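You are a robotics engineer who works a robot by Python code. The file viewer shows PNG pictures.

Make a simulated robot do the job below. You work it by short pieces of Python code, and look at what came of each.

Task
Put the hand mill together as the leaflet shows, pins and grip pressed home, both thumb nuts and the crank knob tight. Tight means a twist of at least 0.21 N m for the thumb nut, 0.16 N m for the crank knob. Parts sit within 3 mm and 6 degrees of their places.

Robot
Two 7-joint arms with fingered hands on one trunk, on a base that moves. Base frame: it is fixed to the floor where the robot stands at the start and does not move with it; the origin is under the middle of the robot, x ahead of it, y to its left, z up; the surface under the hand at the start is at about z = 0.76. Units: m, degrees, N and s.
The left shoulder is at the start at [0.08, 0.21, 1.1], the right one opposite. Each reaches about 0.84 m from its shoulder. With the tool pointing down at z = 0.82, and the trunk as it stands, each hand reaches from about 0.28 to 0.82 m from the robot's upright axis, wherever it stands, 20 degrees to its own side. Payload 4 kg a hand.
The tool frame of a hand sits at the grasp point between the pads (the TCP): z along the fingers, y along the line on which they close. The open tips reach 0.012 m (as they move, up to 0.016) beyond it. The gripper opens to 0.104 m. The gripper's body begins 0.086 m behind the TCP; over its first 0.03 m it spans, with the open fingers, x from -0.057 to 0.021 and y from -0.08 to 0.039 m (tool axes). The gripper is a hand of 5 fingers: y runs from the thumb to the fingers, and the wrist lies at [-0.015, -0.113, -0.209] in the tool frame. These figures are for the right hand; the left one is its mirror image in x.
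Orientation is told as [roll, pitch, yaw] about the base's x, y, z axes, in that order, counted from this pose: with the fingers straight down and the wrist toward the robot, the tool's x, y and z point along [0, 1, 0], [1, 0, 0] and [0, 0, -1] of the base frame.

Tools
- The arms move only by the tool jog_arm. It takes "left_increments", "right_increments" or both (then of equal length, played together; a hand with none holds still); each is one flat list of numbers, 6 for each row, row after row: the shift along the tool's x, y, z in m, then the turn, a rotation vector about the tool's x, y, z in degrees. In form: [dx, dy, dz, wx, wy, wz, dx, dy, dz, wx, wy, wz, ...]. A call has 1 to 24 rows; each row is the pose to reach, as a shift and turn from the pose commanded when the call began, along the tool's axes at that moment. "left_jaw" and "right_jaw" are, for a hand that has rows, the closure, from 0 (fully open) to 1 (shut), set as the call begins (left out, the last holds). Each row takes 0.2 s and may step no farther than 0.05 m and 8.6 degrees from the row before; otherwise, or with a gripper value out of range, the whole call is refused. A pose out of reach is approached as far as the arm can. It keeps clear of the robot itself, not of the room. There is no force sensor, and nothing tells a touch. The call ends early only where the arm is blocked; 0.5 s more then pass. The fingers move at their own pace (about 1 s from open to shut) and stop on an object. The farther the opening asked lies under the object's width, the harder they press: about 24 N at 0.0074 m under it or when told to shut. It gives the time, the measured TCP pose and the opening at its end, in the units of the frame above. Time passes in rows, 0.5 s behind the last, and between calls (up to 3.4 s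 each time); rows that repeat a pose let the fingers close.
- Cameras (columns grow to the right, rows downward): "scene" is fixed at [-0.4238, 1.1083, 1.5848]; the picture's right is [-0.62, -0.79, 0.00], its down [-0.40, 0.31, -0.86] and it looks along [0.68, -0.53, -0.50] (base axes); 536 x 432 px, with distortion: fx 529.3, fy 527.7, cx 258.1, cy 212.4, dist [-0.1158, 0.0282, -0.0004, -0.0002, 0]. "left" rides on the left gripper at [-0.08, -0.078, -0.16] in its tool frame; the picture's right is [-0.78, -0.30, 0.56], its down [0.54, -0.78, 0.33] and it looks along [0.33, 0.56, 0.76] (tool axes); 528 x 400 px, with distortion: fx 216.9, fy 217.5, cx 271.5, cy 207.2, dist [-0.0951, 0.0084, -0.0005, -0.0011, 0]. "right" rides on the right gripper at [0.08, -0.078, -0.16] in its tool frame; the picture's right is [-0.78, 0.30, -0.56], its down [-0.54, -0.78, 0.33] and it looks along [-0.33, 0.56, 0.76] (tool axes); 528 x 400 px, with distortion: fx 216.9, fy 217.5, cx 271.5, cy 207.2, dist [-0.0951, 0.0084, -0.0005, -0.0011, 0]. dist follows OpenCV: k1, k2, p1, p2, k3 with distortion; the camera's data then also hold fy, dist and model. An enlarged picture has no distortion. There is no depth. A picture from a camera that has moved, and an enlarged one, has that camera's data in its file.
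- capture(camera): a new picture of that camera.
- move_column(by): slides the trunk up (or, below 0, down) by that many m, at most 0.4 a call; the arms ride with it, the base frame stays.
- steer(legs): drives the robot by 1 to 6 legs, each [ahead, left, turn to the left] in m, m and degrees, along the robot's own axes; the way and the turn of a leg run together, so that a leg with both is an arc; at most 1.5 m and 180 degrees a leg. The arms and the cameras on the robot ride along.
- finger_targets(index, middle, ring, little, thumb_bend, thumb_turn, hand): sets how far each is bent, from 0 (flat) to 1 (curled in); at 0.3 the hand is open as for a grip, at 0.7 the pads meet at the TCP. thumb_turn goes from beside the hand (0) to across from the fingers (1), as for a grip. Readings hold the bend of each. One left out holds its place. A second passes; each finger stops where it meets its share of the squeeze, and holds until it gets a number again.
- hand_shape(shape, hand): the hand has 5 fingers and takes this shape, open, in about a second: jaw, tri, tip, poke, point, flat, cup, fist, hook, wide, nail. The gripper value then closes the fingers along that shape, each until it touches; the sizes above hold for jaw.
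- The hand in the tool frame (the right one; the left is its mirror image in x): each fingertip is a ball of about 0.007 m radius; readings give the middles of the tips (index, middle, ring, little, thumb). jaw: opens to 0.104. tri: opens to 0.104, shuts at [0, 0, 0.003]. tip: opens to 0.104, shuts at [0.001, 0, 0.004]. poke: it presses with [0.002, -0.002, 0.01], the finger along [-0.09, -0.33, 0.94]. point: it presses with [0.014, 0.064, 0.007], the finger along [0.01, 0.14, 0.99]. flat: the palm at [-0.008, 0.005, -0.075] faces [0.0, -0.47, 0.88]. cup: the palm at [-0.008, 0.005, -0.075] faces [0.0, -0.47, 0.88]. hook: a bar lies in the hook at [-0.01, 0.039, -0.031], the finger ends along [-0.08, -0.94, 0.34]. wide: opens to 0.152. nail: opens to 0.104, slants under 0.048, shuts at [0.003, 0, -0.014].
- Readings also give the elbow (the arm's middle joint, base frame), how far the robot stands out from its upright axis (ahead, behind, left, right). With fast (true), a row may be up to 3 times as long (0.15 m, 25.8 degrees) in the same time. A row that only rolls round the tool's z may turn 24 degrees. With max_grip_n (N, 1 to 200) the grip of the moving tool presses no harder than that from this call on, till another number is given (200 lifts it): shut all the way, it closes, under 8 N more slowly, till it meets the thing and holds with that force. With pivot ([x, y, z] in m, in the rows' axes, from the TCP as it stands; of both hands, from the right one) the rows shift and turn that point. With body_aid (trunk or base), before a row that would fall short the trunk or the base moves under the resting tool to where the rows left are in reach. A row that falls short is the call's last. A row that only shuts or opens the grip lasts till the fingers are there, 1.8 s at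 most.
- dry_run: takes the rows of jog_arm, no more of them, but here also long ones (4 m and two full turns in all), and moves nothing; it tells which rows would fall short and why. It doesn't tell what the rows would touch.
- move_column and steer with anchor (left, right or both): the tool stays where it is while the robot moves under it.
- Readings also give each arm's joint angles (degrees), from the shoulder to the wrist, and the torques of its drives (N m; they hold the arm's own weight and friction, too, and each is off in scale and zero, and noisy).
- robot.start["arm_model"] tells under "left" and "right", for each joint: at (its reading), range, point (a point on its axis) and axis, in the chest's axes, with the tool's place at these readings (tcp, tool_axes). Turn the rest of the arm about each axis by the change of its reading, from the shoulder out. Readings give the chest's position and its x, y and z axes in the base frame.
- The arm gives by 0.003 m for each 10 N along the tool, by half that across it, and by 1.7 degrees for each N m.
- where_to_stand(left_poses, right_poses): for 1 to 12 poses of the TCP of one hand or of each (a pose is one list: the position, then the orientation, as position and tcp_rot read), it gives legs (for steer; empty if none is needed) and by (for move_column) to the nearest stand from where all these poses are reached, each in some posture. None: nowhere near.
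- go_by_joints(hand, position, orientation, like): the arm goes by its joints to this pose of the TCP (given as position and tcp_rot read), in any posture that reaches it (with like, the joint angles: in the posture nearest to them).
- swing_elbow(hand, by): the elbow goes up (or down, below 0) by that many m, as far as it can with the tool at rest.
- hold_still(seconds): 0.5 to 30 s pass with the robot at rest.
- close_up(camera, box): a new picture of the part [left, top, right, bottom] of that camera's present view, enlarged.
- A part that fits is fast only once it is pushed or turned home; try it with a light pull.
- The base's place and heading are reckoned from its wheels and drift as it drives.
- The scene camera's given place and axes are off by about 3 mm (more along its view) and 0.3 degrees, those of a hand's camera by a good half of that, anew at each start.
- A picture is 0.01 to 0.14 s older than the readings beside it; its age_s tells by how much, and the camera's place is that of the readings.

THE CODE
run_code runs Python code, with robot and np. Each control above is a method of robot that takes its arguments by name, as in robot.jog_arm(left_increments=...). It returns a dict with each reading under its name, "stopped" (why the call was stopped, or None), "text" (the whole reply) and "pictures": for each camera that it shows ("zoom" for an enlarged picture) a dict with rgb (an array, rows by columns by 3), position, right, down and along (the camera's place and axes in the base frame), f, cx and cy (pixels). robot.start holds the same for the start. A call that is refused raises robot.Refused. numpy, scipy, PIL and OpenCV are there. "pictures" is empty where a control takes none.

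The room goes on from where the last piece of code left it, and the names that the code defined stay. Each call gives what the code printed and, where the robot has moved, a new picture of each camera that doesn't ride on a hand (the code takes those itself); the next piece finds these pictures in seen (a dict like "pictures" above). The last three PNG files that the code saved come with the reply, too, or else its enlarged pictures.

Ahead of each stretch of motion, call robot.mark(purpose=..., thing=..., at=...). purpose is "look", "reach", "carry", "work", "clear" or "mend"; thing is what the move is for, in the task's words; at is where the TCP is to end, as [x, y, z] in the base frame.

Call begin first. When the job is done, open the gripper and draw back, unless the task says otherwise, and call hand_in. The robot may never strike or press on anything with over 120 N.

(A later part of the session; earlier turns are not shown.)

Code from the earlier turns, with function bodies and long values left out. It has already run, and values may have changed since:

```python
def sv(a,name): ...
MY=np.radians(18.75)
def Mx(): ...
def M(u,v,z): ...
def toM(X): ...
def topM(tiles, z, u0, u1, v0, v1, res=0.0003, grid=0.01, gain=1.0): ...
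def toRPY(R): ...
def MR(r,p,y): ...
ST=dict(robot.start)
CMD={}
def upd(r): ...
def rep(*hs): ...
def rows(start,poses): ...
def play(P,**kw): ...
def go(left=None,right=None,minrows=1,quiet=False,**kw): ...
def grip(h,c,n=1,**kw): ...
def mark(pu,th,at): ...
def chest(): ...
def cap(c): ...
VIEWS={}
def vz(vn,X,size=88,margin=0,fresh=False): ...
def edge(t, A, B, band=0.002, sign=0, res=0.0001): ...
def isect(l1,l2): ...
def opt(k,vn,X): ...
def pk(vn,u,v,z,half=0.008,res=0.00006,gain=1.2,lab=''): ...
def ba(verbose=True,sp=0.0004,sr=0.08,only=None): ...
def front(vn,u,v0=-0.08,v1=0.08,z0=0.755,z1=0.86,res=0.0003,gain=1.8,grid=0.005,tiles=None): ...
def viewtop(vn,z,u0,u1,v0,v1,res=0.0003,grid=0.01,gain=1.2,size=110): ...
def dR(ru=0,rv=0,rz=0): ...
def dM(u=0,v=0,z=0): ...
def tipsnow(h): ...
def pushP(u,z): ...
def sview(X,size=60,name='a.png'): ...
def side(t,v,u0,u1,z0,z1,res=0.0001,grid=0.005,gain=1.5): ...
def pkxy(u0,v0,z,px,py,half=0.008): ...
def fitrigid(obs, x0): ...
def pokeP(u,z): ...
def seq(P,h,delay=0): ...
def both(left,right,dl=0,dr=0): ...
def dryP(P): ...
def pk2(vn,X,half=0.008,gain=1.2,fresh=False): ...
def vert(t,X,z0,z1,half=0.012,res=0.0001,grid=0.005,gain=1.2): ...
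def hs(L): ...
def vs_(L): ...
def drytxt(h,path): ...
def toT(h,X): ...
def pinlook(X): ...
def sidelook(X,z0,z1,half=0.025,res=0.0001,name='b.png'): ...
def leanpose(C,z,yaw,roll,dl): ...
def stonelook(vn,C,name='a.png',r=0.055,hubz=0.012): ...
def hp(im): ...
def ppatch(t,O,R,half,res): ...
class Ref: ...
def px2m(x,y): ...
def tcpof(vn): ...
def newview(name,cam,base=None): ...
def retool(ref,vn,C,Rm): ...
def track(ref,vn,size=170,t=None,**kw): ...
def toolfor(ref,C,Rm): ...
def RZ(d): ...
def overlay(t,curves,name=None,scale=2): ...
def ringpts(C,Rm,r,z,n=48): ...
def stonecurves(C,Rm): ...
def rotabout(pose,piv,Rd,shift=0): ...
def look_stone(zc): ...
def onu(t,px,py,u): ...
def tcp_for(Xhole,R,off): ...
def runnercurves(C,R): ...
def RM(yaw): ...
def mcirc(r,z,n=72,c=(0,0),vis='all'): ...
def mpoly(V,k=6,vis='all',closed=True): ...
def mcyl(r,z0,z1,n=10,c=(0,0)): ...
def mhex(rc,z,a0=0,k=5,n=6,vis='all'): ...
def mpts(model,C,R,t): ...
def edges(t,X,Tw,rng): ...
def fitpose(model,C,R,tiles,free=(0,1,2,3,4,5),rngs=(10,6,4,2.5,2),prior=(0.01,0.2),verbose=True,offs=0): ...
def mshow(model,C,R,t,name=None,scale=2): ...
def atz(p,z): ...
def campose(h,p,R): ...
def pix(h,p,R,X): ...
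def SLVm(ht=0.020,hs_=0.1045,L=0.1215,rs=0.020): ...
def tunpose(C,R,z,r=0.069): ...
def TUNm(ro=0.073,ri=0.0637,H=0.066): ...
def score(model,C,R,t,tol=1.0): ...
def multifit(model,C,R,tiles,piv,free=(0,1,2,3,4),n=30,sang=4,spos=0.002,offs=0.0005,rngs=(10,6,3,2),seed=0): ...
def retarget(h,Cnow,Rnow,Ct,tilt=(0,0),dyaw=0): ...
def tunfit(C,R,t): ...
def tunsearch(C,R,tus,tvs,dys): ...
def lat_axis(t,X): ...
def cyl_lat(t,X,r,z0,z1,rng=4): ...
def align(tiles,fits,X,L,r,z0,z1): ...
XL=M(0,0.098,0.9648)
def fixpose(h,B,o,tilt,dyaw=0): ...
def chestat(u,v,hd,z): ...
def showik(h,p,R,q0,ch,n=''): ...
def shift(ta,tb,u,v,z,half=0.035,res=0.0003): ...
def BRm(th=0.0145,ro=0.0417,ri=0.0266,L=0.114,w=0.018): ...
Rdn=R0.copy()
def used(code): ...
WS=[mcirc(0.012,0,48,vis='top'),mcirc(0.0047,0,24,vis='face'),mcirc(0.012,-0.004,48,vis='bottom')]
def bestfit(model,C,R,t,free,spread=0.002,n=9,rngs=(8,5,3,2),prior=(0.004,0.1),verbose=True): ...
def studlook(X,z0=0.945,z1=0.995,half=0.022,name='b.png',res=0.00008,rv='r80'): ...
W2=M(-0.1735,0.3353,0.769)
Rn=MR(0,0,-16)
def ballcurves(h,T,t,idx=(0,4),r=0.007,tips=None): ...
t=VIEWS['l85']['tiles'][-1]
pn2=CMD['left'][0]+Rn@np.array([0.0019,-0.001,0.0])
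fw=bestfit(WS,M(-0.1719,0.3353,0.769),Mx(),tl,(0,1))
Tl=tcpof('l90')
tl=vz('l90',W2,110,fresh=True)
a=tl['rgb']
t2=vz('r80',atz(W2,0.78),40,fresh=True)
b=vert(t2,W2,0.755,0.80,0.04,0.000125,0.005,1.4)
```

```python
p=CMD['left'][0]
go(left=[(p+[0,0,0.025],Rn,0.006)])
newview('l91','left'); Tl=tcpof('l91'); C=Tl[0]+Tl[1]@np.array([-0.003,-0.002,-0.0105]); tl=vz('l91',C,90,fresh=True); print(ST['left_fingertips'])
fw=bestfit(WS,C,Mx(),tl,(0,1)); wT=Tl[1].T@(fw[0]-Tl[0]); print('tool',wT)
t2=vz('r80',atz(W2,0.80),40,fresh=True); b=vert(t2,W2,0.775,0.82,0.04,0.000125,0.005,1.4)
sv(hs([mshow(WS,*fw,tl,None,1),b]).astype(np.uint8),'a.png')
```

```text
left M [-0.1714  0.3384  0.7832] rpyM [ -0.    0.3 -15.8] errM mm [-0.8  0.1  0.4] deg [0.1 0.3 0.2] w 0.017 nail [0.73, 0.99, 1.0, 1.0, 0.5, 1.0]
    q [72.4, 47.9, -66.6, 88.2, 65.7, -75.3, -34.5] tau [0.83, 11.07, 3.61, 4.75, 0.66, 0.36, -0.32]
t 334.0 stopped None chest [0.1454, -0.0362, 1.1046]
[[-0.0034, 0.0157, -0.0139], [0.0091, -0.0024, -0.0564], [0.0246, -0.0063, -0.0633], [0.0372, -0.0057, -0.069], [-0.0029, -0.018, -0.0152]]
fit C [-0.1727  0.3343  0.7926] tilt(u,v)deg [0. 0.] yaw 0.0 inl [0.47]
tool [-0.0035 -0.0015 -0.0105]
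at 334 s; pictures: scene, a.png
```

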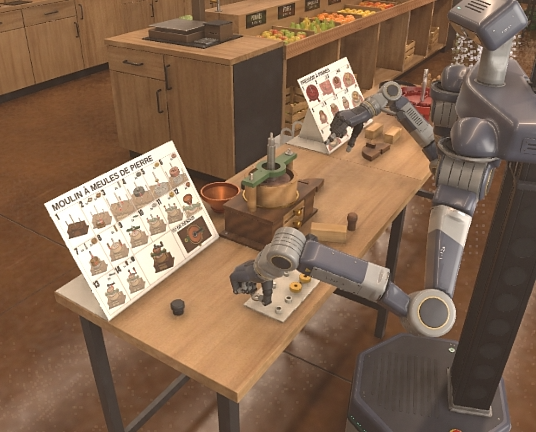

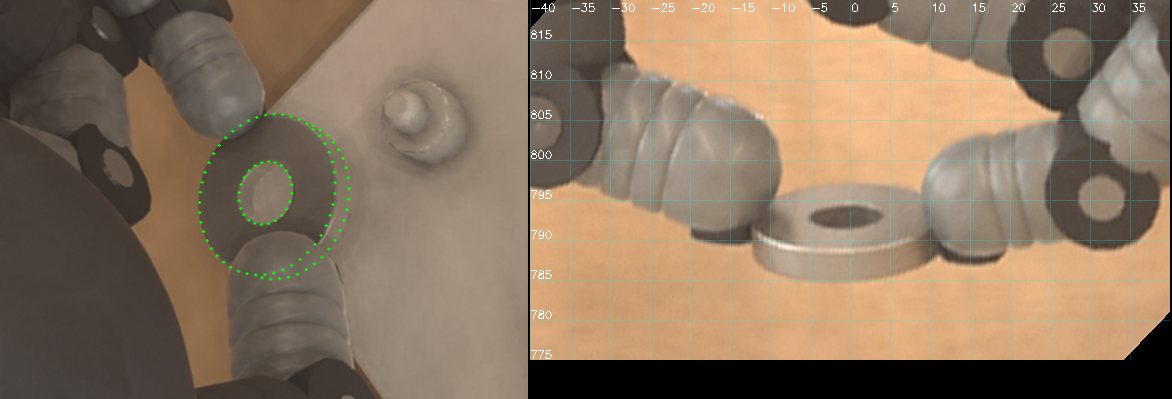

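```python
mark('carry','second steel washer',M(0,0.098,0.944))
path=[(M(-0.155,0.29,0.89),Rn,0.03,0.05),(tcp_for(M(-0.03,0.125,0.985),Rn,wT),Rn,0.03,0.02),(tcp_for(M(0,0.098,0.98),Rn,wT),Rn,0.015,0.004),(tcp_for(M(0,0.098,0.9735),Rn,wT),Rn,0.008)]
s=drytxt('left',path); print(s)
go(left=path)
newview('l92','left'); Tl=tcpof('l92'); C=Tl[0]+Tl[1]@wT; print(toM(C))
tl=vz('l92',C,80,fresh=True); fw=bestfit(WS,C,Mx(),tl,(0,1),0.0015); overlay(tl,[fw[0]+mpts(WS,*fw,tl)[0]@fw[1].T,ringpts(XL,Mx(),0.0028,0,16)],'a.png')
t1,t2=studlook(XL)
```

```text
every row is in reach
left M [0.003  0.1003 0.9626] rpyM [ -0.    0.3 -15.8] errM mm [ 0.6 -0.7 -0.4] deg [0.1 0.3 0.2] w 0.0164 nail [0.73, 0.99, 1.0, 1.0, 0.5, 1.0]
    q [23.1, 77.9, -59.3, 80.3, 62.2, -81.3, 12.9] tau [0.89, 13.58, 4.07, 2.37, 0.02, 0.58, -0.31]
t 338.2 stopped None chest [0.147, -0.0368, 1.1053]
[0.0006 0.0974 0.9732]
fit C [-0.0002  0.0978  0.9732] tilt(u,v)deg [0. 0.] yaw 0.0 inl [0.47]
e [array([ 0.91, -0.42]), array([-0.83, -0.56])]
at 338 s; pictures: scene, a.png, b.png
```

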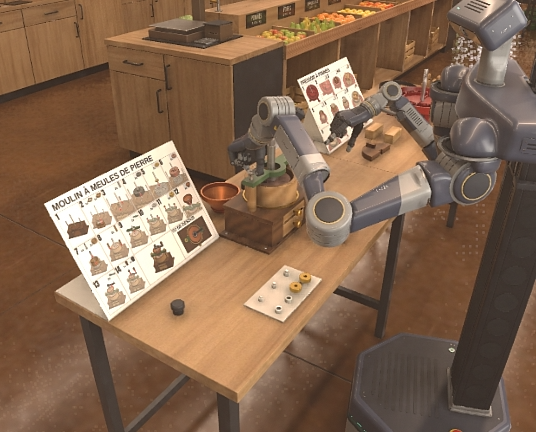

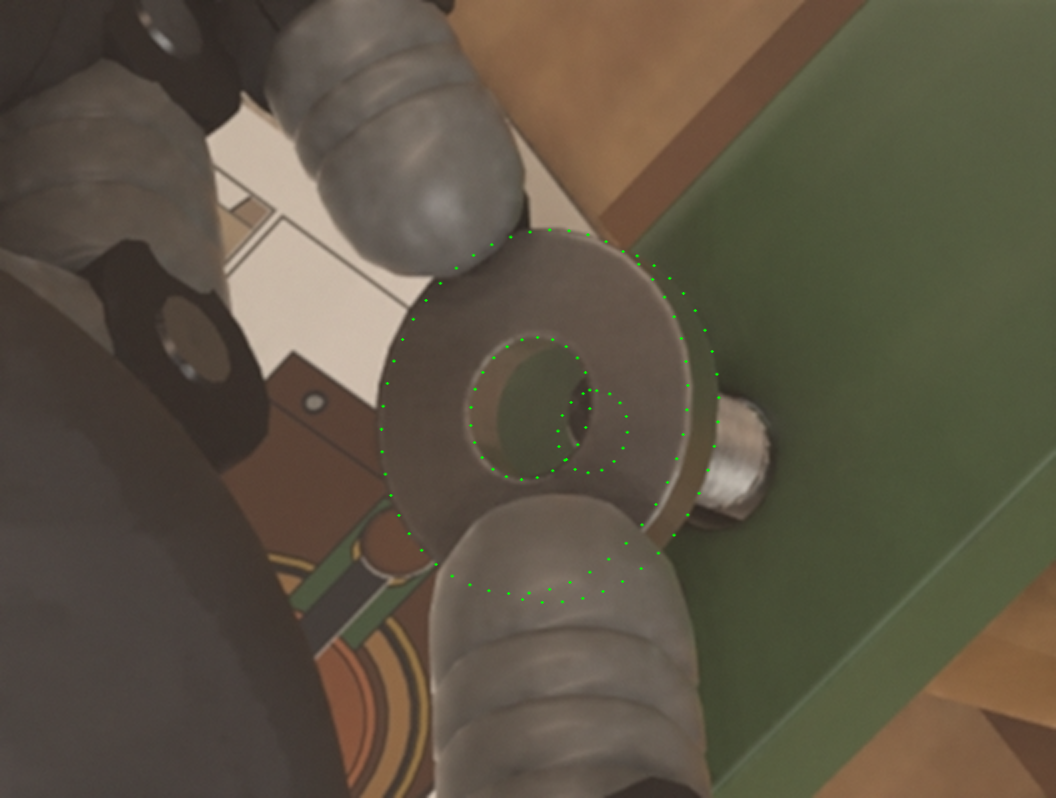

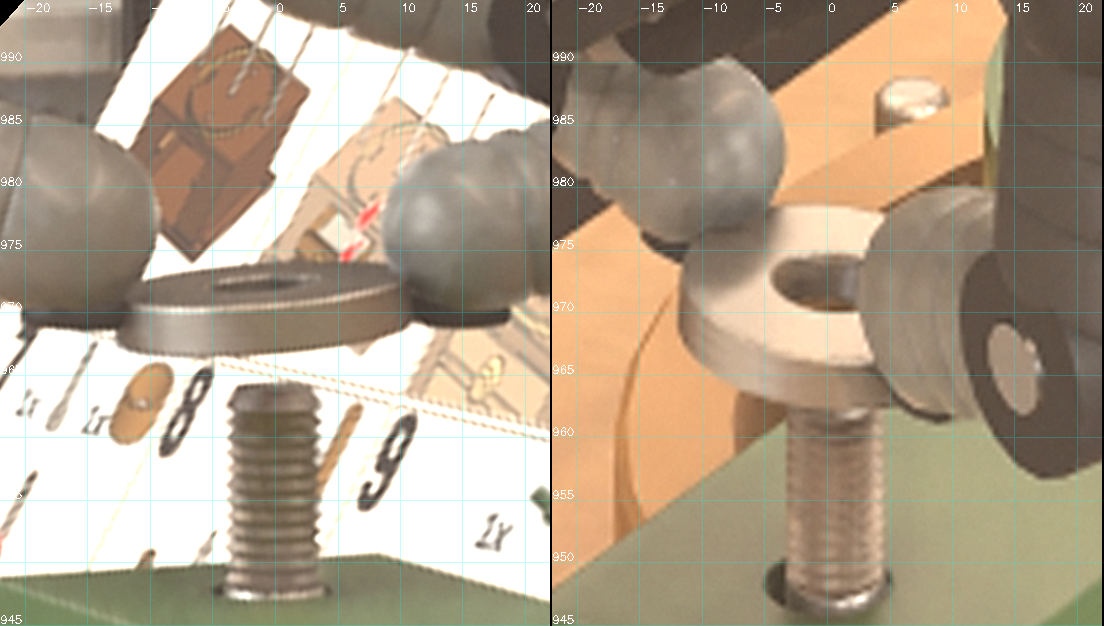

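```python
p=CMD['left'][0]+dM(0.0002,-0.0009,0)
go(left=[(p+[0,0,-0.001],Rn,0.002,0.001),(p+[0,0,-0.009],Rn,0.003,0.001),(p+[0,0,-0.018],Rn,0.004)])
t1,t2=studlook(XL,0.94,0.98,name='a.png')
```

```text
left M [0.0015 0.1002 0.9461] rpyM [ -0.    0.3 -15.8] errM mm [-1.1  0.1  1.1] deg [0.1 0.3 0.2] w 0.0166 nail [0.73, 0.99, 1.0, 1.0, 0.5, 1.0]
    q [23.9, 76.3, -61.4, 81.1, 61.4, -79.2, 13.3] tau [1.67, 13.65, 3.92, 2.88, -0.12, 0.34, -0.29]
t 339.7 stopped None chest [0.1452, -0.0374, 1.1035]
e [array([ 0.91, -0.42]), array([-0.83, -0.56])]
at 340 s; pictures: scene, a.png
```

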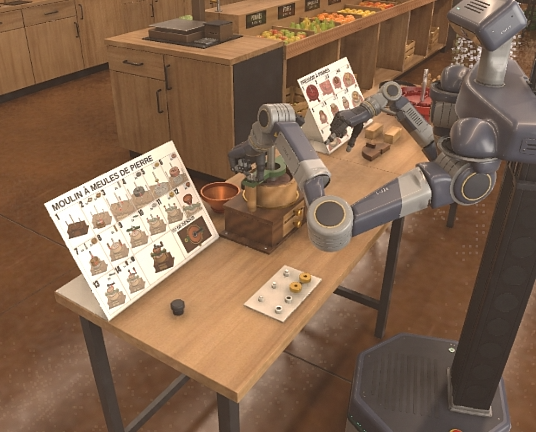

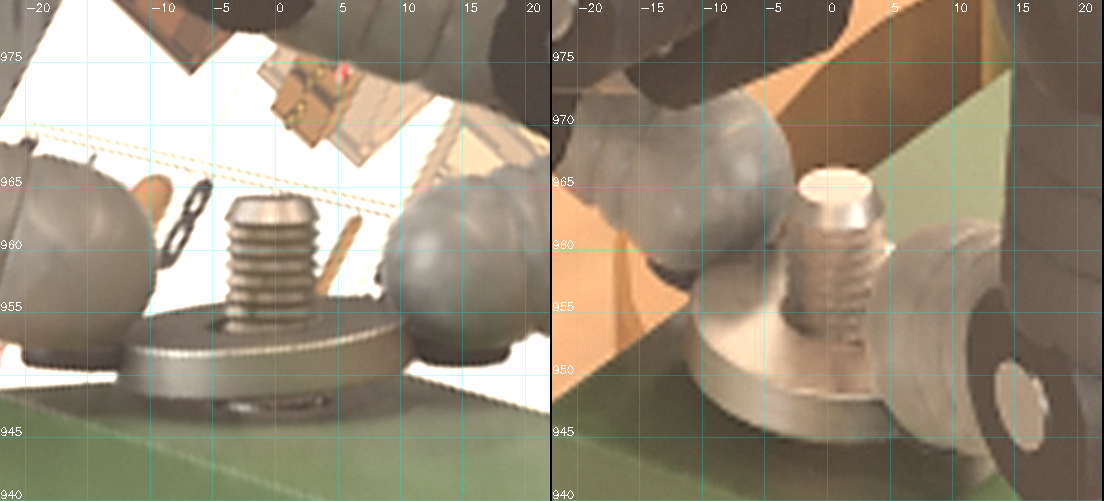

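```python
mark('clear','second steel washer',M(-0.06,0.14,0.985))
grip('left',0.66,max_grip_n=200)
t1,t2=studlook(XL,0.94,0.98,name='b.png')
N1=M(-0.223,0.239,0.7813); N2=M(-0.223,0.192,0.7813)
mark('reach','first thumb nut',atz(N1,0.777))
p=CMD['left'][0]; Rq1=MR(0,0,12)
path=[(p+[0,0,0.035],Rn,0.02,0.012),(M(-0.09,0.15,0.975),Rdn,0.04,0.04),(M(-0.21,0.232,0.87),Rq1,0.04,0.04),(atz(N1,0.815),Rq1,0.03)]
s=drytxt('left',path+[(atz(N1,0.777),Rq1,0.03)]); print(s)
go(left=path)
r=robot.hand_shape(shape='tri',hand='left'); upd(r)
newview('l93','left'); Tl=tcpof('l93'); print(toM(Tl[0]),toM(ST['left_elbow']))
tl=vz('l93',N1,70,fresh=True); ts=sview(N1,25,None); t2=vz('r80',N2,40,fresh=True)
sv(hs([topM([tl],0.7813,-0.245,-0.2,0.217,0.262,0.00008,0.005,1.3),vert(ts,N1,0.755,0.80,0.022,0.00008,0.005,1.2),vert(t2,N2,0.755,0.80,0.022,0.00008,0.005,1.4)]),'a.png')
```

```text
left M [0.0012 0.1003 0.9462] rpyM [ -0.    0.3 -15.8] errM mm [-1.4  0.3  1.2] deg [0.1 0.3 0.2] w 0.0345 nail [0.68, 0.93, 0.96, 0.97, 0.47, 1.0]
    q [23.9, 76.3, -61.4, 81.1, 61.5, -79.2, 13.3] tau [0.98, 14.09, 4.14, 2.14, -0.04, 0.45, -0.28]
t 341.2 stopped None chest [0.145, -0.0373, 1.1035]
    tips [[-0.0021, 0.023, -0.0128], [0.0092, -0.0043, -0.048], [0.0247, -0.006, -0.057], [0.0362, -0.0085, -0.0631], [-0.0017, -0.0261, -0.0149]]
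e [array([ 0.91, -0.42]), array([-0.83, -0.56])]
every row is in reach
left M [-0.2245  0.24    0.8171] rpyM [ 0.3  0.2 11.9] errM mm [-1.5  1.   2.1] deg [ 0.3  0.3 -0.2] w 0.0345 nail [0.68, 0.93, 0.95, 0.96, 0.47, 1.0]
    q [86.4, 45.1, -88.4, 123.2, 38.1, -79.0, 18.9] tau [0.52, 7.48, 2.99, 4.45, -0.07, 0.38, -0.18]
t 344.8 stopped None chest [0.1444, -0.037, 1.1064]
[-0.2227  0.2399  0.8145] [-0.604   0.2877  0.8942]
at 346 s; pictures: scene, b.png, a.png
```

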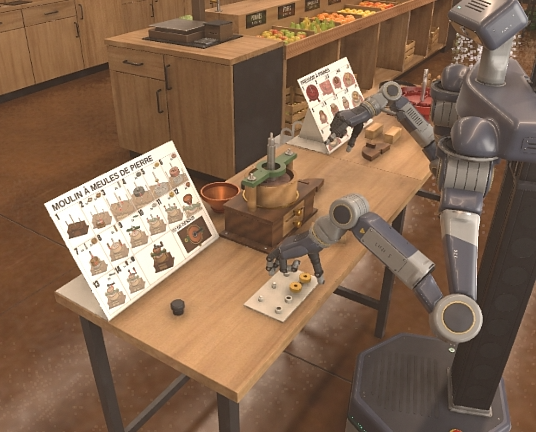

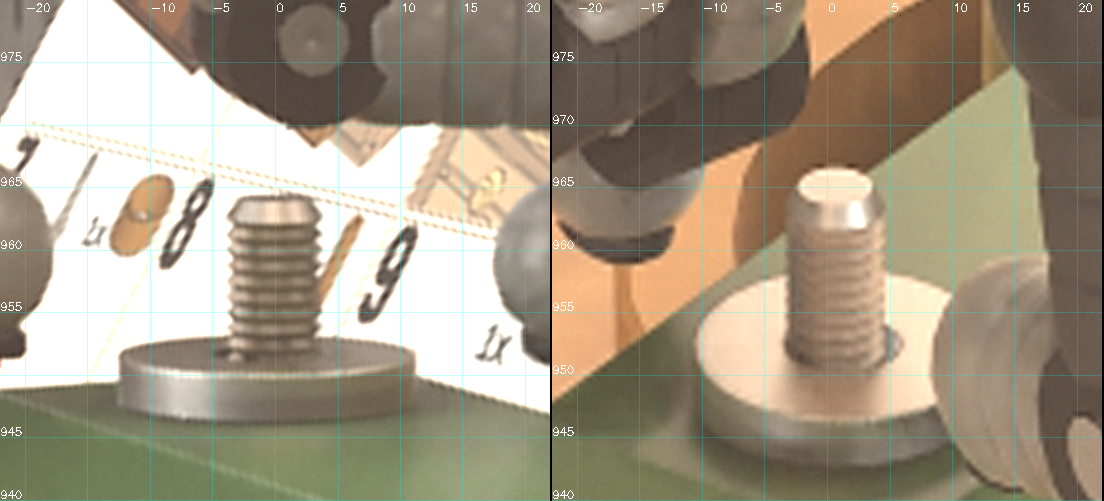

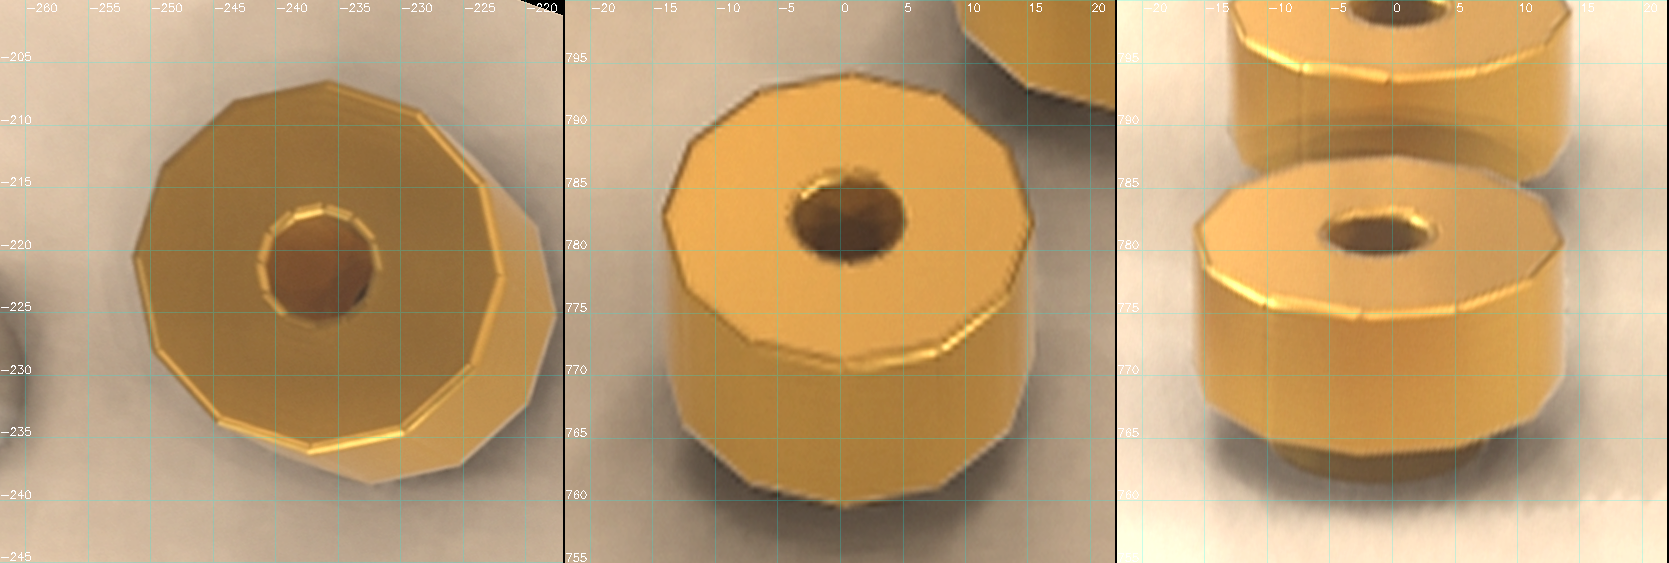

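```python
NUT=[mhex(0.0149,0,15,3,12,'top'),mcirc(0.0044,0,24,vis='face'),mhex(0.0149,-0.011,15,3,12,'bottom')]
fn=bestfit(NUT,M(-0.2213,0.2365,0.7815),RM(11.2),tl,(0,1,5),0.001); off=fn[0]-Tl[0]
pn=atz(CMD['left'][0]+off+Rq1@np.array([0.0003,0.0015,0]),0.7775); print(toM(pn))
go(left=[(pn,Rq1,0.009)],left_jaw=0.57,minrows=5)
newview('l94','left'); Tl=tcpof('l94'); print(toM(Tl[0]),ST['left_fingertips'])
tl=vz('l94',fn[0],90,fresh=True); fn=bestfit(NUT,*fn,tl,(0,1,5)); print('tool',Tl[1].T@(fn[0]-Tl[0]))
t2=vz('r80',N1,40,fresh=True)
sv(hs([mshow(NUT,*fn,tl,None,1),vert(t2,fn[0],0.76,0.81,0.04,0.000125,0.005,1.4)]),'a.png')
```

```text
fit C [-0.2213  0.2364  0.7815] tilt(u,v)deg [0. 0.] yaw 11.7 inl [0.56]
[-0.2202  0.2361  0.7775]
left M [-0.2206  0.2337  0.7791] rpyM [ 0.3  0.1 11.9] errM mm [-0.4 -2.4  1.6] deg [ 0.3  0.2 -0.2] w 0.0422 tri [0.55, 0.55, 0.96, 0.97, 0.54, 1.0]
    q [90.9, 40.7, -96.8, 120.2, 32.1, -73.2, 17.1] tau [0.44, 6.69, 2.46, 5.04, 0.01, 0.36, -0.31]
t 347.5 stopped None chest [0.1443, -0.0371, 1.1064]
[-0.2198  0.2354  0.778 ] [[-0.0073, 0.0274, 0.0039], [0.009, 0.0272, 0.0038], [0.0254, -0.007, -0.0561], [0.0361, -0.0076, -0.0626], [-0.0002, -0.0291, 0.0027]]
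fit C [-0.221   0.2374  0.7815] tilt(u,v)deg [0. 0.] yaw 12.3 inl [0.56]
tool [ 0.0022 -0.0008 -0.0035]
at 347 s; pictures: scene, a.png
```

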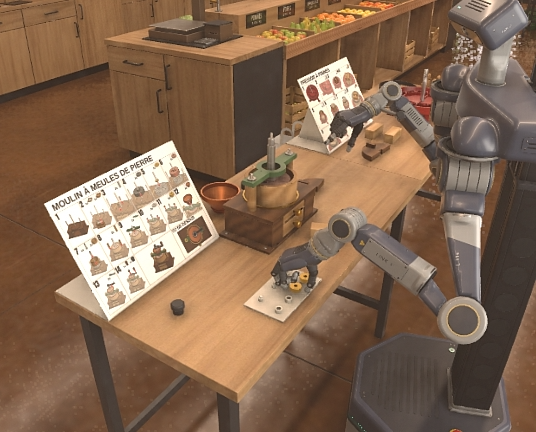

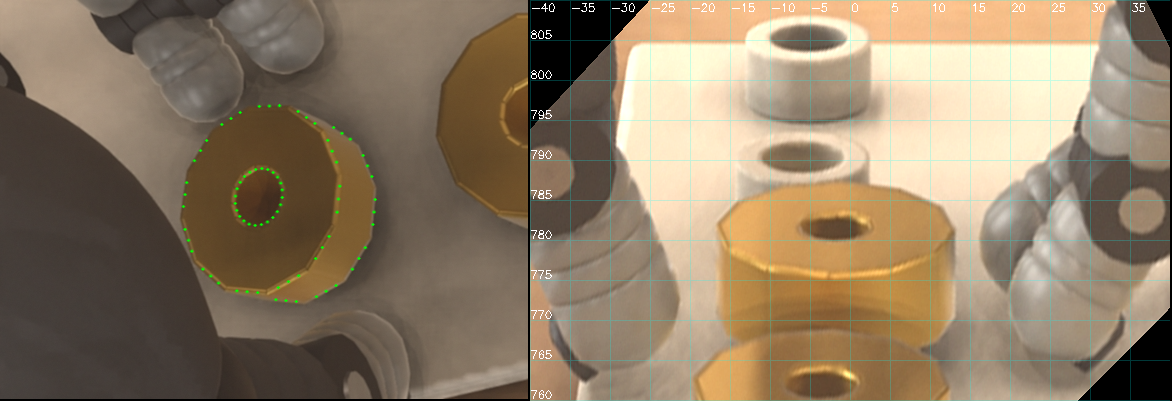

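```python
go(left=[(CMD['left'][0]+Rq1@np.array([0.0016,0.0003,0]),Rq1,0.004)],quiet=True)
grip('left',1.0,max_grip_n=8)
mark('carry','first thumb nut',M(0,0.098,0.975))
p=CMD['left'][0]
go(left=[(p+[0,0,0.01],Rq1,0.004),(p+[0,0,0.03],Rq1,0.012)])
newview('l95','left'); Tl=tcpof('l95'); C=Tl[0]+Tl[1]@np.array([0.0005,-0.001,-0.0033]); print(ST['left_fingertips'])
tl=vz('l95',C,90,fresh=True); fn=bestfit(NUT,C,fn[1],tl,(0,1,5)); nT=Tl[1].T@(fn[0]-Tl[0]); nR=Tl[1].T@fn[1]; print('tool',nT)
t2=vz('r80',C,40,fresh=True)
sv(hs([mshow(NUT,*fn,tl,None,1),vert(t2,fn[0],0.785,0.835,0.04,0.000125,0.005,1.4)]),'a.png')
```

```text
left M [-0.2219  0.2372  0.7791] rpyM [ 0.3  0.1 11.9] errM mm [-1.7 -0.5  1.6] deg [ 0.3  0.2 -0.2] w 0.0239 tri [0.63, 0.62, 0.95, 0.96, 0.58, 1.0]
    q [91.0, 40.8, -96.6, 120.0, 32.4, -73.0, 16.8] tau [0.93, 6.14, 2.49, 4.93, -0.03, 0.3, -0.25]
t 349.7 stopped None chest [0.1444, -0.0371, 1.1064]
    tips [[-0.0085, 0.0157, 0.0037], [0.0088, 0.0182, 0.0039], [0.0254, -0.007, -0.0561], [0.0364, -0.0082, -0.0617], [-0.0002, -0.0226, 0.0034]]
left M [-0.2206  0.2376  0.8092] rpyM [ 0.3  0.1 11.9] errM mm [-0.4 -0.1  1.7] deg [ 0.3  0.2 -0.2] w 0.0215 tri [0.64, 0.63, 1.0, 1.0, 0.6, 1.0]
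    q [86.2, 43.5, -89.6, 122.5, 36.1, -78.4, 18.6] tau [1.48, 6.48, 2.06, 4.58, -0.09, 0.66, -0.37]
t 351.3 stopped None chest [0.1444, -0.037, 1.1064]
[[-0.0085, 0.0157, 0.0037], [0.0082, 0.0175, 0.0038], [0.0253, -0.0048, -0.0658], [0.0368, -0.0052, -0.0707], [0.0006, -0.0201, 0.0032]]
fit C [-0.2222  0.2382  0.8111] tilt(u,v)deg [0. 0.] yaw 14.2 inl [0.51]
tool [ 0.0012 -0.0015 -0.0033]
at 351 s; pictures: scene, a.png
```

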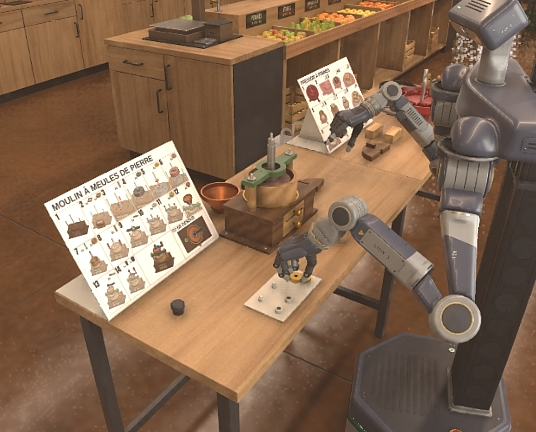

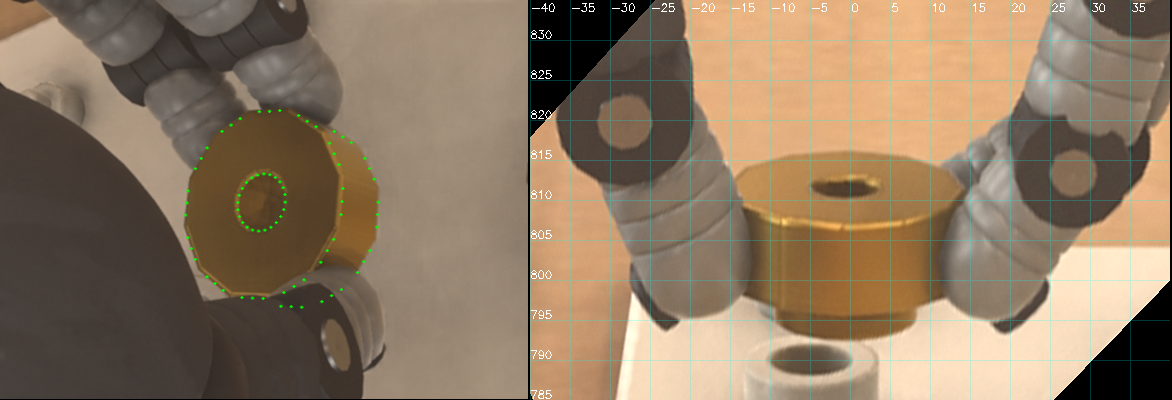

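```python
def yawposes(X,off,y0,y1,step=20,z0=None,z1=None):
    n=max(1,int(np.ceil(abs(y1-y0)/step-1e-6))); out=[]
    for k in range(1,n+1):
        R=MR(0,0,y0+(y1-y0)*k/n); Xk=np.array(X,float)
        if z0 is not None: Xk[2]=z0+(z1-z0)*k/n
        out.append((Xk-R@off,R))
    return out
def dryposes(h,P):
    rr=np.array(rows(CMD[h],P)).ravel(); return robot.dry_run(**{h+'_increments':[float(x) for x in rr]})['text'].split('\n')[0][:330]
Xs=M(0,0.098,0.985); nO=np.array([0.001,-0.0015,-0.0033])
for y0 in (80,100,115):
    P=[(M(-0.15,0.2,0.93),MR(0,0,30)),(Xs+dM(-0.03,0.03,0.02),MR(0,0,60))]+yawposes(Xs,nO,60,y0,20)+yawposes(Xs,nO,y0,-130,15)
    print(y0,len(P),dryposes('left',P[:24]))
q=None
for y in (0,40,80,100,115): q=showik('left',*yawposes(Xs,nO,y,y)[0],q,None,str(y))
q=None
for y in (0,-40,-80,-100,-115,-130): q=showik('left',*yawposes(Xs,nO,y,y)[0],q,None,str(y))
```

```text
80 17 left hand would fall short: row 17 (row 17: joint 4, 6 at its end (1 is at the shoulder); short by 0.0 m and 18.0 degrees; no clear posture reaches the last pose from here; it does with the base 0.1 m ahead and 0.0 to the left; it does with the tool turned by [28.0, -11.0, 0.0] degrees about the base axes; with body_aid the robo
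100 20 left hand would fall short: row 20 (row 20: joint 4, 6 at its end (1 is at the shoulder); short by 0.001 m and 17.0 degrees; no clear posture reaches the last pose from here; it does with the base 0.1 m ahead and 0.0 to the left; it does with the tool turned by [28.0, -11.0, 0.0] degrees about the base axes; with body_aid the ro
115 22 left hand would fall short: row 22 (row 22: joint 4, 6 at its end (1 is at the shoulder); short by 0.001 m and 17.0 degrees; no clear posture reaches the last pose from here; it does with the base 0.1 m ahead and 0.0 to the left; it does with the tool turned by [28.0, -11.0, 0.0] degrees about the base axes; with body_aid the ro
   0 [ 24.  88. -71.  82.  63. -79.  37.] 0.0 elbow [-0.32  0.3   1.09] wrist [-0.11  0.11  1.19]
   40 [ 14.  98. -83.  77.  60. -94.  81.] 0.0 elbow [-0.29  0.26  1.15] wrist [-0.09  0.04  1.19]
   80 [  -2.  106. -100.   56.   75. -107.  112.] 0.0 elbow [-0.26  0.19  1.19] wrist [-0.03 -0.01  1.19]
   100 [ -10.  105. -107.   40.   82. -113.  122.] 0.0 elbow [-0.25  0.15  1.19] wrist [ 0.01 -0.01  1.19]
   115 [ -19.  106. -128.   25.  102. -115.  127.] 0.0 elbow [-0.24  0.1   1.2 ] wrist [ 0.03 -0.01  1.19]
   0 [ 24.  88. -71.  82.  63. -79.  37.] 0.0 elbow [-0.32  0.3   1.09] wrist [-0.11  0.11  1.19]
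   -40 [ 24.  85. -64.  70.  86. -77. -17.] 0.0 elbow [-0.32  0.3   1.07] wrist [-0.08  0.18  1.19]
   -80 [ 14.  90. -64.  43. 106. -94. -67.] 0.0 elbow [-0.29  0.26  1.1 ] wrist [-0.01  0.21  1.19]
   -100 [   4.   94.  -66.   22.  107. -107.  -92.] 0.0 elbow [-0.26  0.22  1.12] wrist [0.03 0.21 1.19]
   -115 [  -7.   99. -130.    3.  164. -115. -115.] 3.6 elbow [-0.24  0.16  1.17] wrist [0.05 0.2  1.19]
   -130 [  -7.  102. -134.    9.  164. -115. -127.] 18.4 elbow [-0.25  0.16  1.18] wrist [0.05 0.17 1.2 ]
at 351 s; pictures: scene
```

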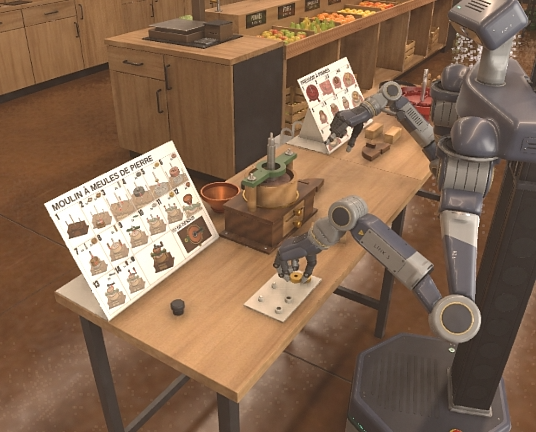

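```python
R30=MR(0,0,30)
path=[(M(-0.19,0.22,0.91),MR(0,0,15),0.035,0.05),(tcp_for(M(-0.03,0.12,1.0),R30,nT),R30,0.035,0.02),(tcp_for(M(0,0.098,0.994),R30,nT),R30,0.015,0.004),(tcp_for(M(0,0.098,0.9865),R30,nT),R30,0.008)]
s=drytxt('left',path); print(s)
go(left=path)
newview('l96','left'); Tl=tcpof('l96'); C=Tl[0]+Tl[1]@nT; print(toM(C))
tl=vz('l96',C-[0,0,0.015],100,fresh=True); fn=bestfit(NUT,C,Tl[1]@nR,tl,(0,1,5),0.001); overlay(tl,[fn[0]+mpts(NUT,*fn,tl)[0]@fn[1].T,ringpts(atz(XL,0.952),Mx(),0.004,0,16)],'a.png')
t1,t2=studlook(XL)
```

```text
every row is in reach
left M [0.0014 0.0991 0.9828] rpyM [ 0.2  0.1 30. ] errM mm [-0.5  1.4 -0.4] deg [ 0.1  0.2 -0.1] w 0.0222 tri [0.64, 0.63, 1.0, 1.0, 0.6, 1.0]
    q [11.9, 82.2, -61.0, 80.6, 39.7, -102.5, 61.5] tau [0.93, 14.38, 3.73, 1.93, -0.53, 0.17, -0.23]
t 355.3 stopped None chest [0.1459, -0.0372, 1.1054]
[0.0012 0.0968 0.9854]
fit C [0.0013 0.0971 0.9854] tilt(u,v)deg [-0.22  0.1 ] yaw 31.5 inl [0.53]
e [array([ 0.91, -0.42]), array([-0.83, -0.56])]
at 355 s; pictures: scene, a.png, b.png
```

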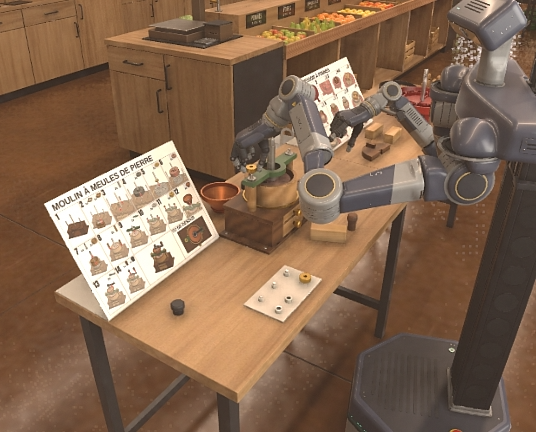

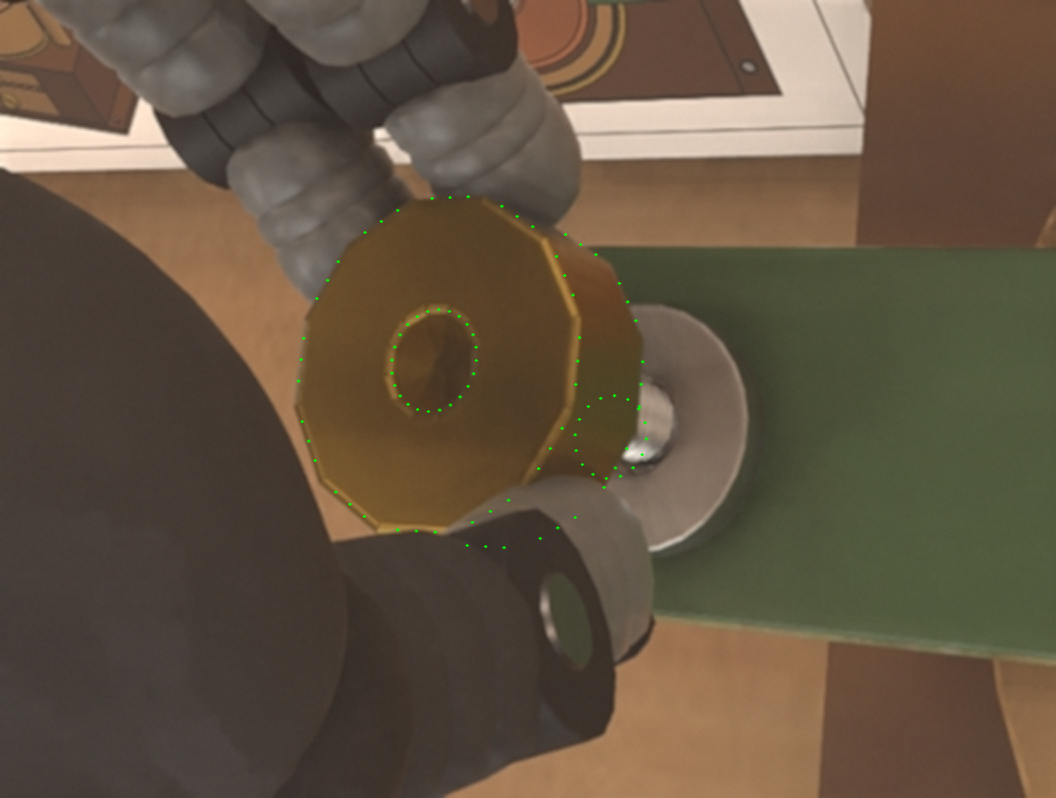

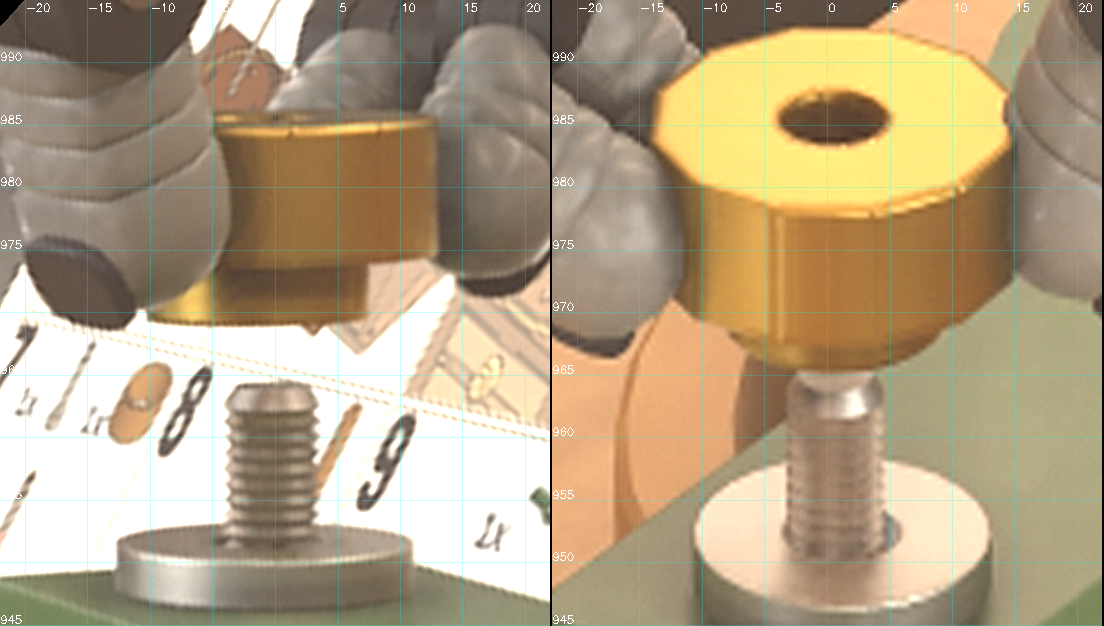

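```python
p=CMD['left'][0]+dM(0.0009,-0.0013,0)
go(left=[(p+[0,0,-0.002],R30,0.002,0.001),(p+[0,0,-0.010],R30,0.002)])
t1,t2=studlook(XL)
```

```text
left M [0.002  0.0954 0.9748] rpyM [ 0.2  0.1 30. ] errM mm [-0.8 -1.   1.6] deg [ 0.1  0.2 -0.1] w 0.0223 tri [0.64, 0.63, 1.0, 1.0, 0.6, 1.0]
    q [12.1, 81.3, -62.4, 81.0, 39.5, -101.4, 62.5] tau [0.85, 14.38, 4.01, 2.28, -0.57, 0.2, -0.18]
t 356.9 stopped None chest [0.1463, -0.0366, 1.1068]
e [array([ 0.91, -0.42]), array([-0.83, -0.56])]
at 357 s; pictures: scene, b.png
```

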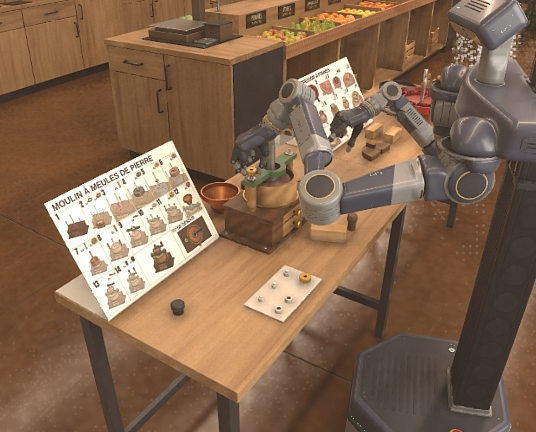

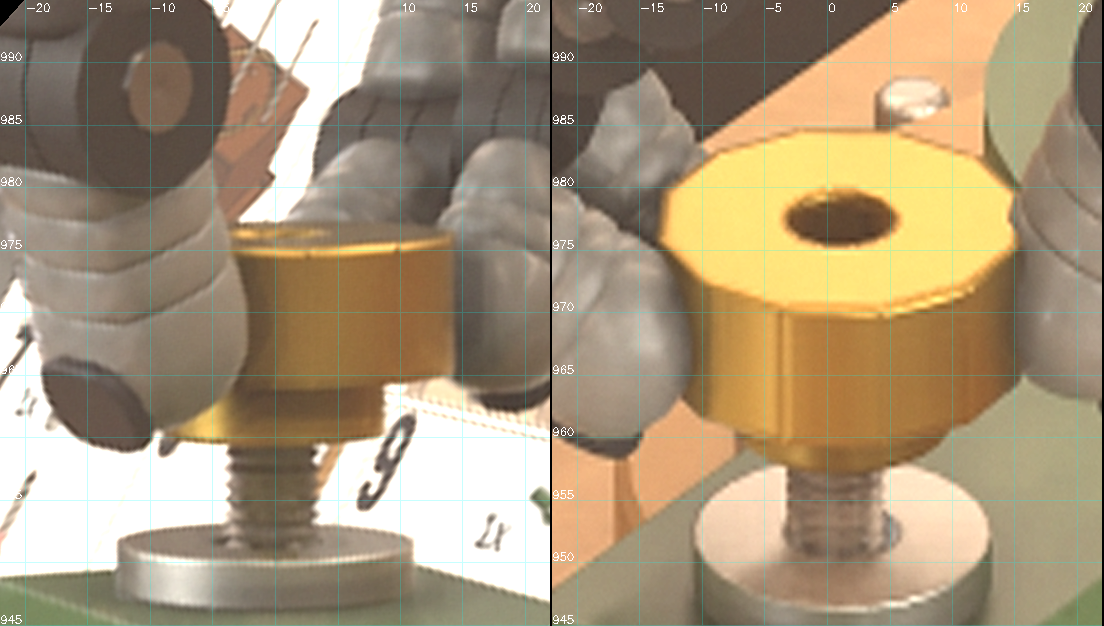

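```python
p=CMD['left'][0]
go(left=[(p+[0,0,-0.0035],R30,0.002)])
t1,t2=studlook(XL)
```

```text
left M [0.0014 0.0955 0.9696] rpyM [ 0.2  0.1 30. ] errM mm [-1.4 -0.9 -0.1] deg [ 0.1  0.2 -0.1] w 0.0223 tri [0.64, 0.63, 1.0, 1.0, 0.6, 1.0]
    q [12.3, 80.8, -62.7, 81.3, 39.2, -101.1, 62.6] tau [0.66, 14.32, 4.03, 2.31, -0.44, -0.07, -0.26]
t 357.7 stopped None chest [0.1466, -0.0366, 1.1068]
e [array([ 0.91, -0.42]), array([-0.83, -0.56])]
at 358 s; pictures: scene, b.png
```

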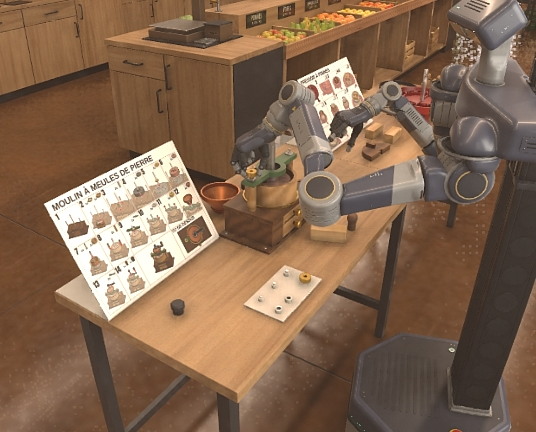

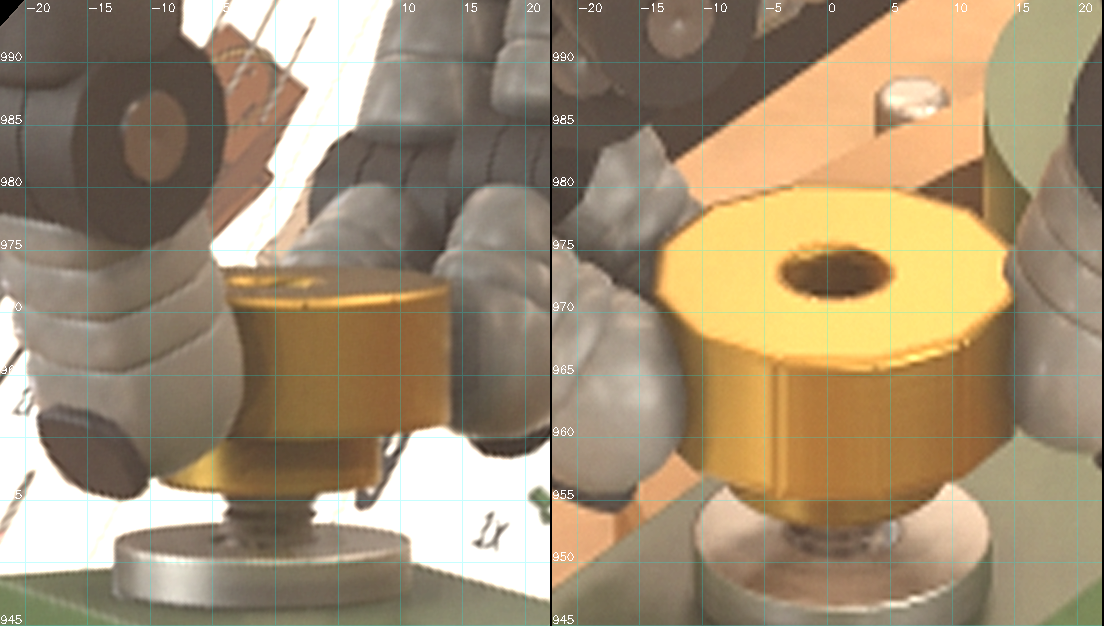

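```python
p=CMD['left'][0]
go(left=[(p+[0,0,-0.003],R30,0.002)])
t1,t2=studlook(XL,0.94,0.985)
```

```text
left M [0.0024 0.095  0.9694] rpyM [ 0.  -0.2 29.8] errM mm [-0.4 -1.4  2.7] deg [ 0.1 -0.2 -0.1] w 0.0221 tri [0.64, 0.63, 1.0, 1.0, 0.6, 1.0]
    q [12.3, 80.6, -62.7, 81.3, 38.9, -100.9, 62.7] tau [0.49, 11.48, 2.69, 1.8, 0.13, -0.26, -0.34]
t 358.4 stopped None chest [0.1461, -0.0369, 1.1069]
e [array([ 0.91, -0.42]), array([-0.83, -0.56])]
at 358 s; pictures: scene, b.png
```

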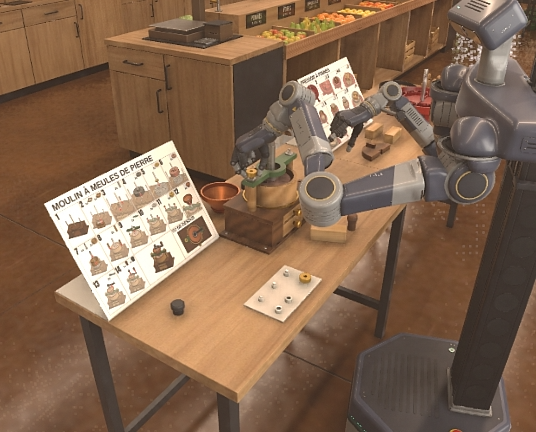

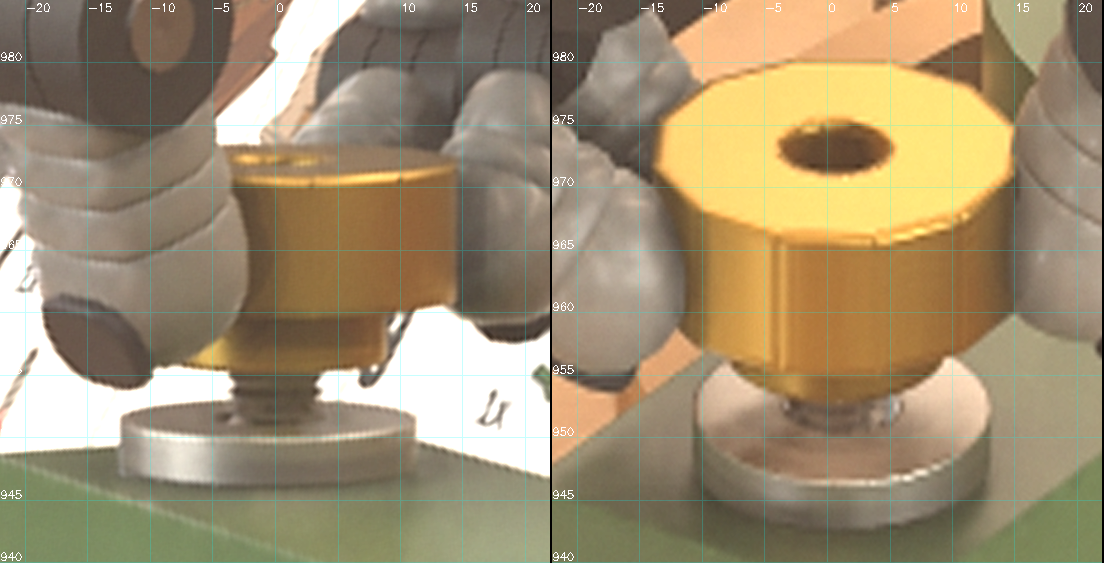

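```python
def yawseq(y0,y1,vmax=23.5):
    D=abs(y1-y0); n=1
    while True:
        w=np.minimum(np.minimum(np.arange(1,n+1),np.arange(n,0,-1))*vmax/2.5,vmax)
        if w.sum()>=D-1e-6: break
        n+=1
    return y0+(y1-y0)*np.cumsum(w)/w.sum()
def cyaw(h): return toRPY(CMD[h][1])[2]-np.degrees(MY)
def turn(h,AX,off,y0,y1,z1,vmax=23.5,lead=0,**kw):
    p0,Rc=CMD[h]; ys=yawseq(y0,y1,vmax); P=[CMD[h]]*lead; a0=p0+Rc@off*[1,1,0]
    for k,y in enumerate(ys):
        s=(y-y0)/(y1-y0); R=MR(0,0,y); a=a0+(AX-a0)*min(1,s*3); a[2]=p0[2]+(z1-p0[2])*s
        P.append((a-R@off*[1,1,0],R))
    return play({h:P},**kw)
AXL=M(0.0005,0.0973,0)
mark('work','left thumb nut',atz(XL,0.967))
z=CMD['left'][0][2]; print(z)
r=turn('left',AXL,nT,30,-90,z-0.0003,vmax=16); rep('left'); print(ST['left_fingertips'])
t1,t2=studlook(XL,0.94,0.985)
```

```text
0.9667063604256471
left M [-0.0004  0.0958  0.9687] rpyM [ -0.1  -0.1 -89.8] errM mm [0.3 0.  2.3] deg [-0.1  0.1  0.1] w 0.0231 tri [0.65, 0.64, 1.0, 1.0, 0.6, 1.0]
    q [7.7, 85.7, -49.4, 36.4, 91.5, -103.9, -76.8] tau [-0.3, 15.57, 1.44, 2.95, 0.71, -0.14, -0.39]
t 360.8 stopped None chest [0.1461, -0.0368, 1.1065]
[[-0.0077, 0.0148, 0.0036], [0.0088, 0.016, 0.0026], [0.0252, -0.0032, -0.0656], [0.0368, -0.0052, -0.0707], [-0.001, -0.0216, 0.003]]
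e [array([ 0.91, -0.42]), array([-0.83, -0.56])]
at 361 s; pictures: scene, b.png
```

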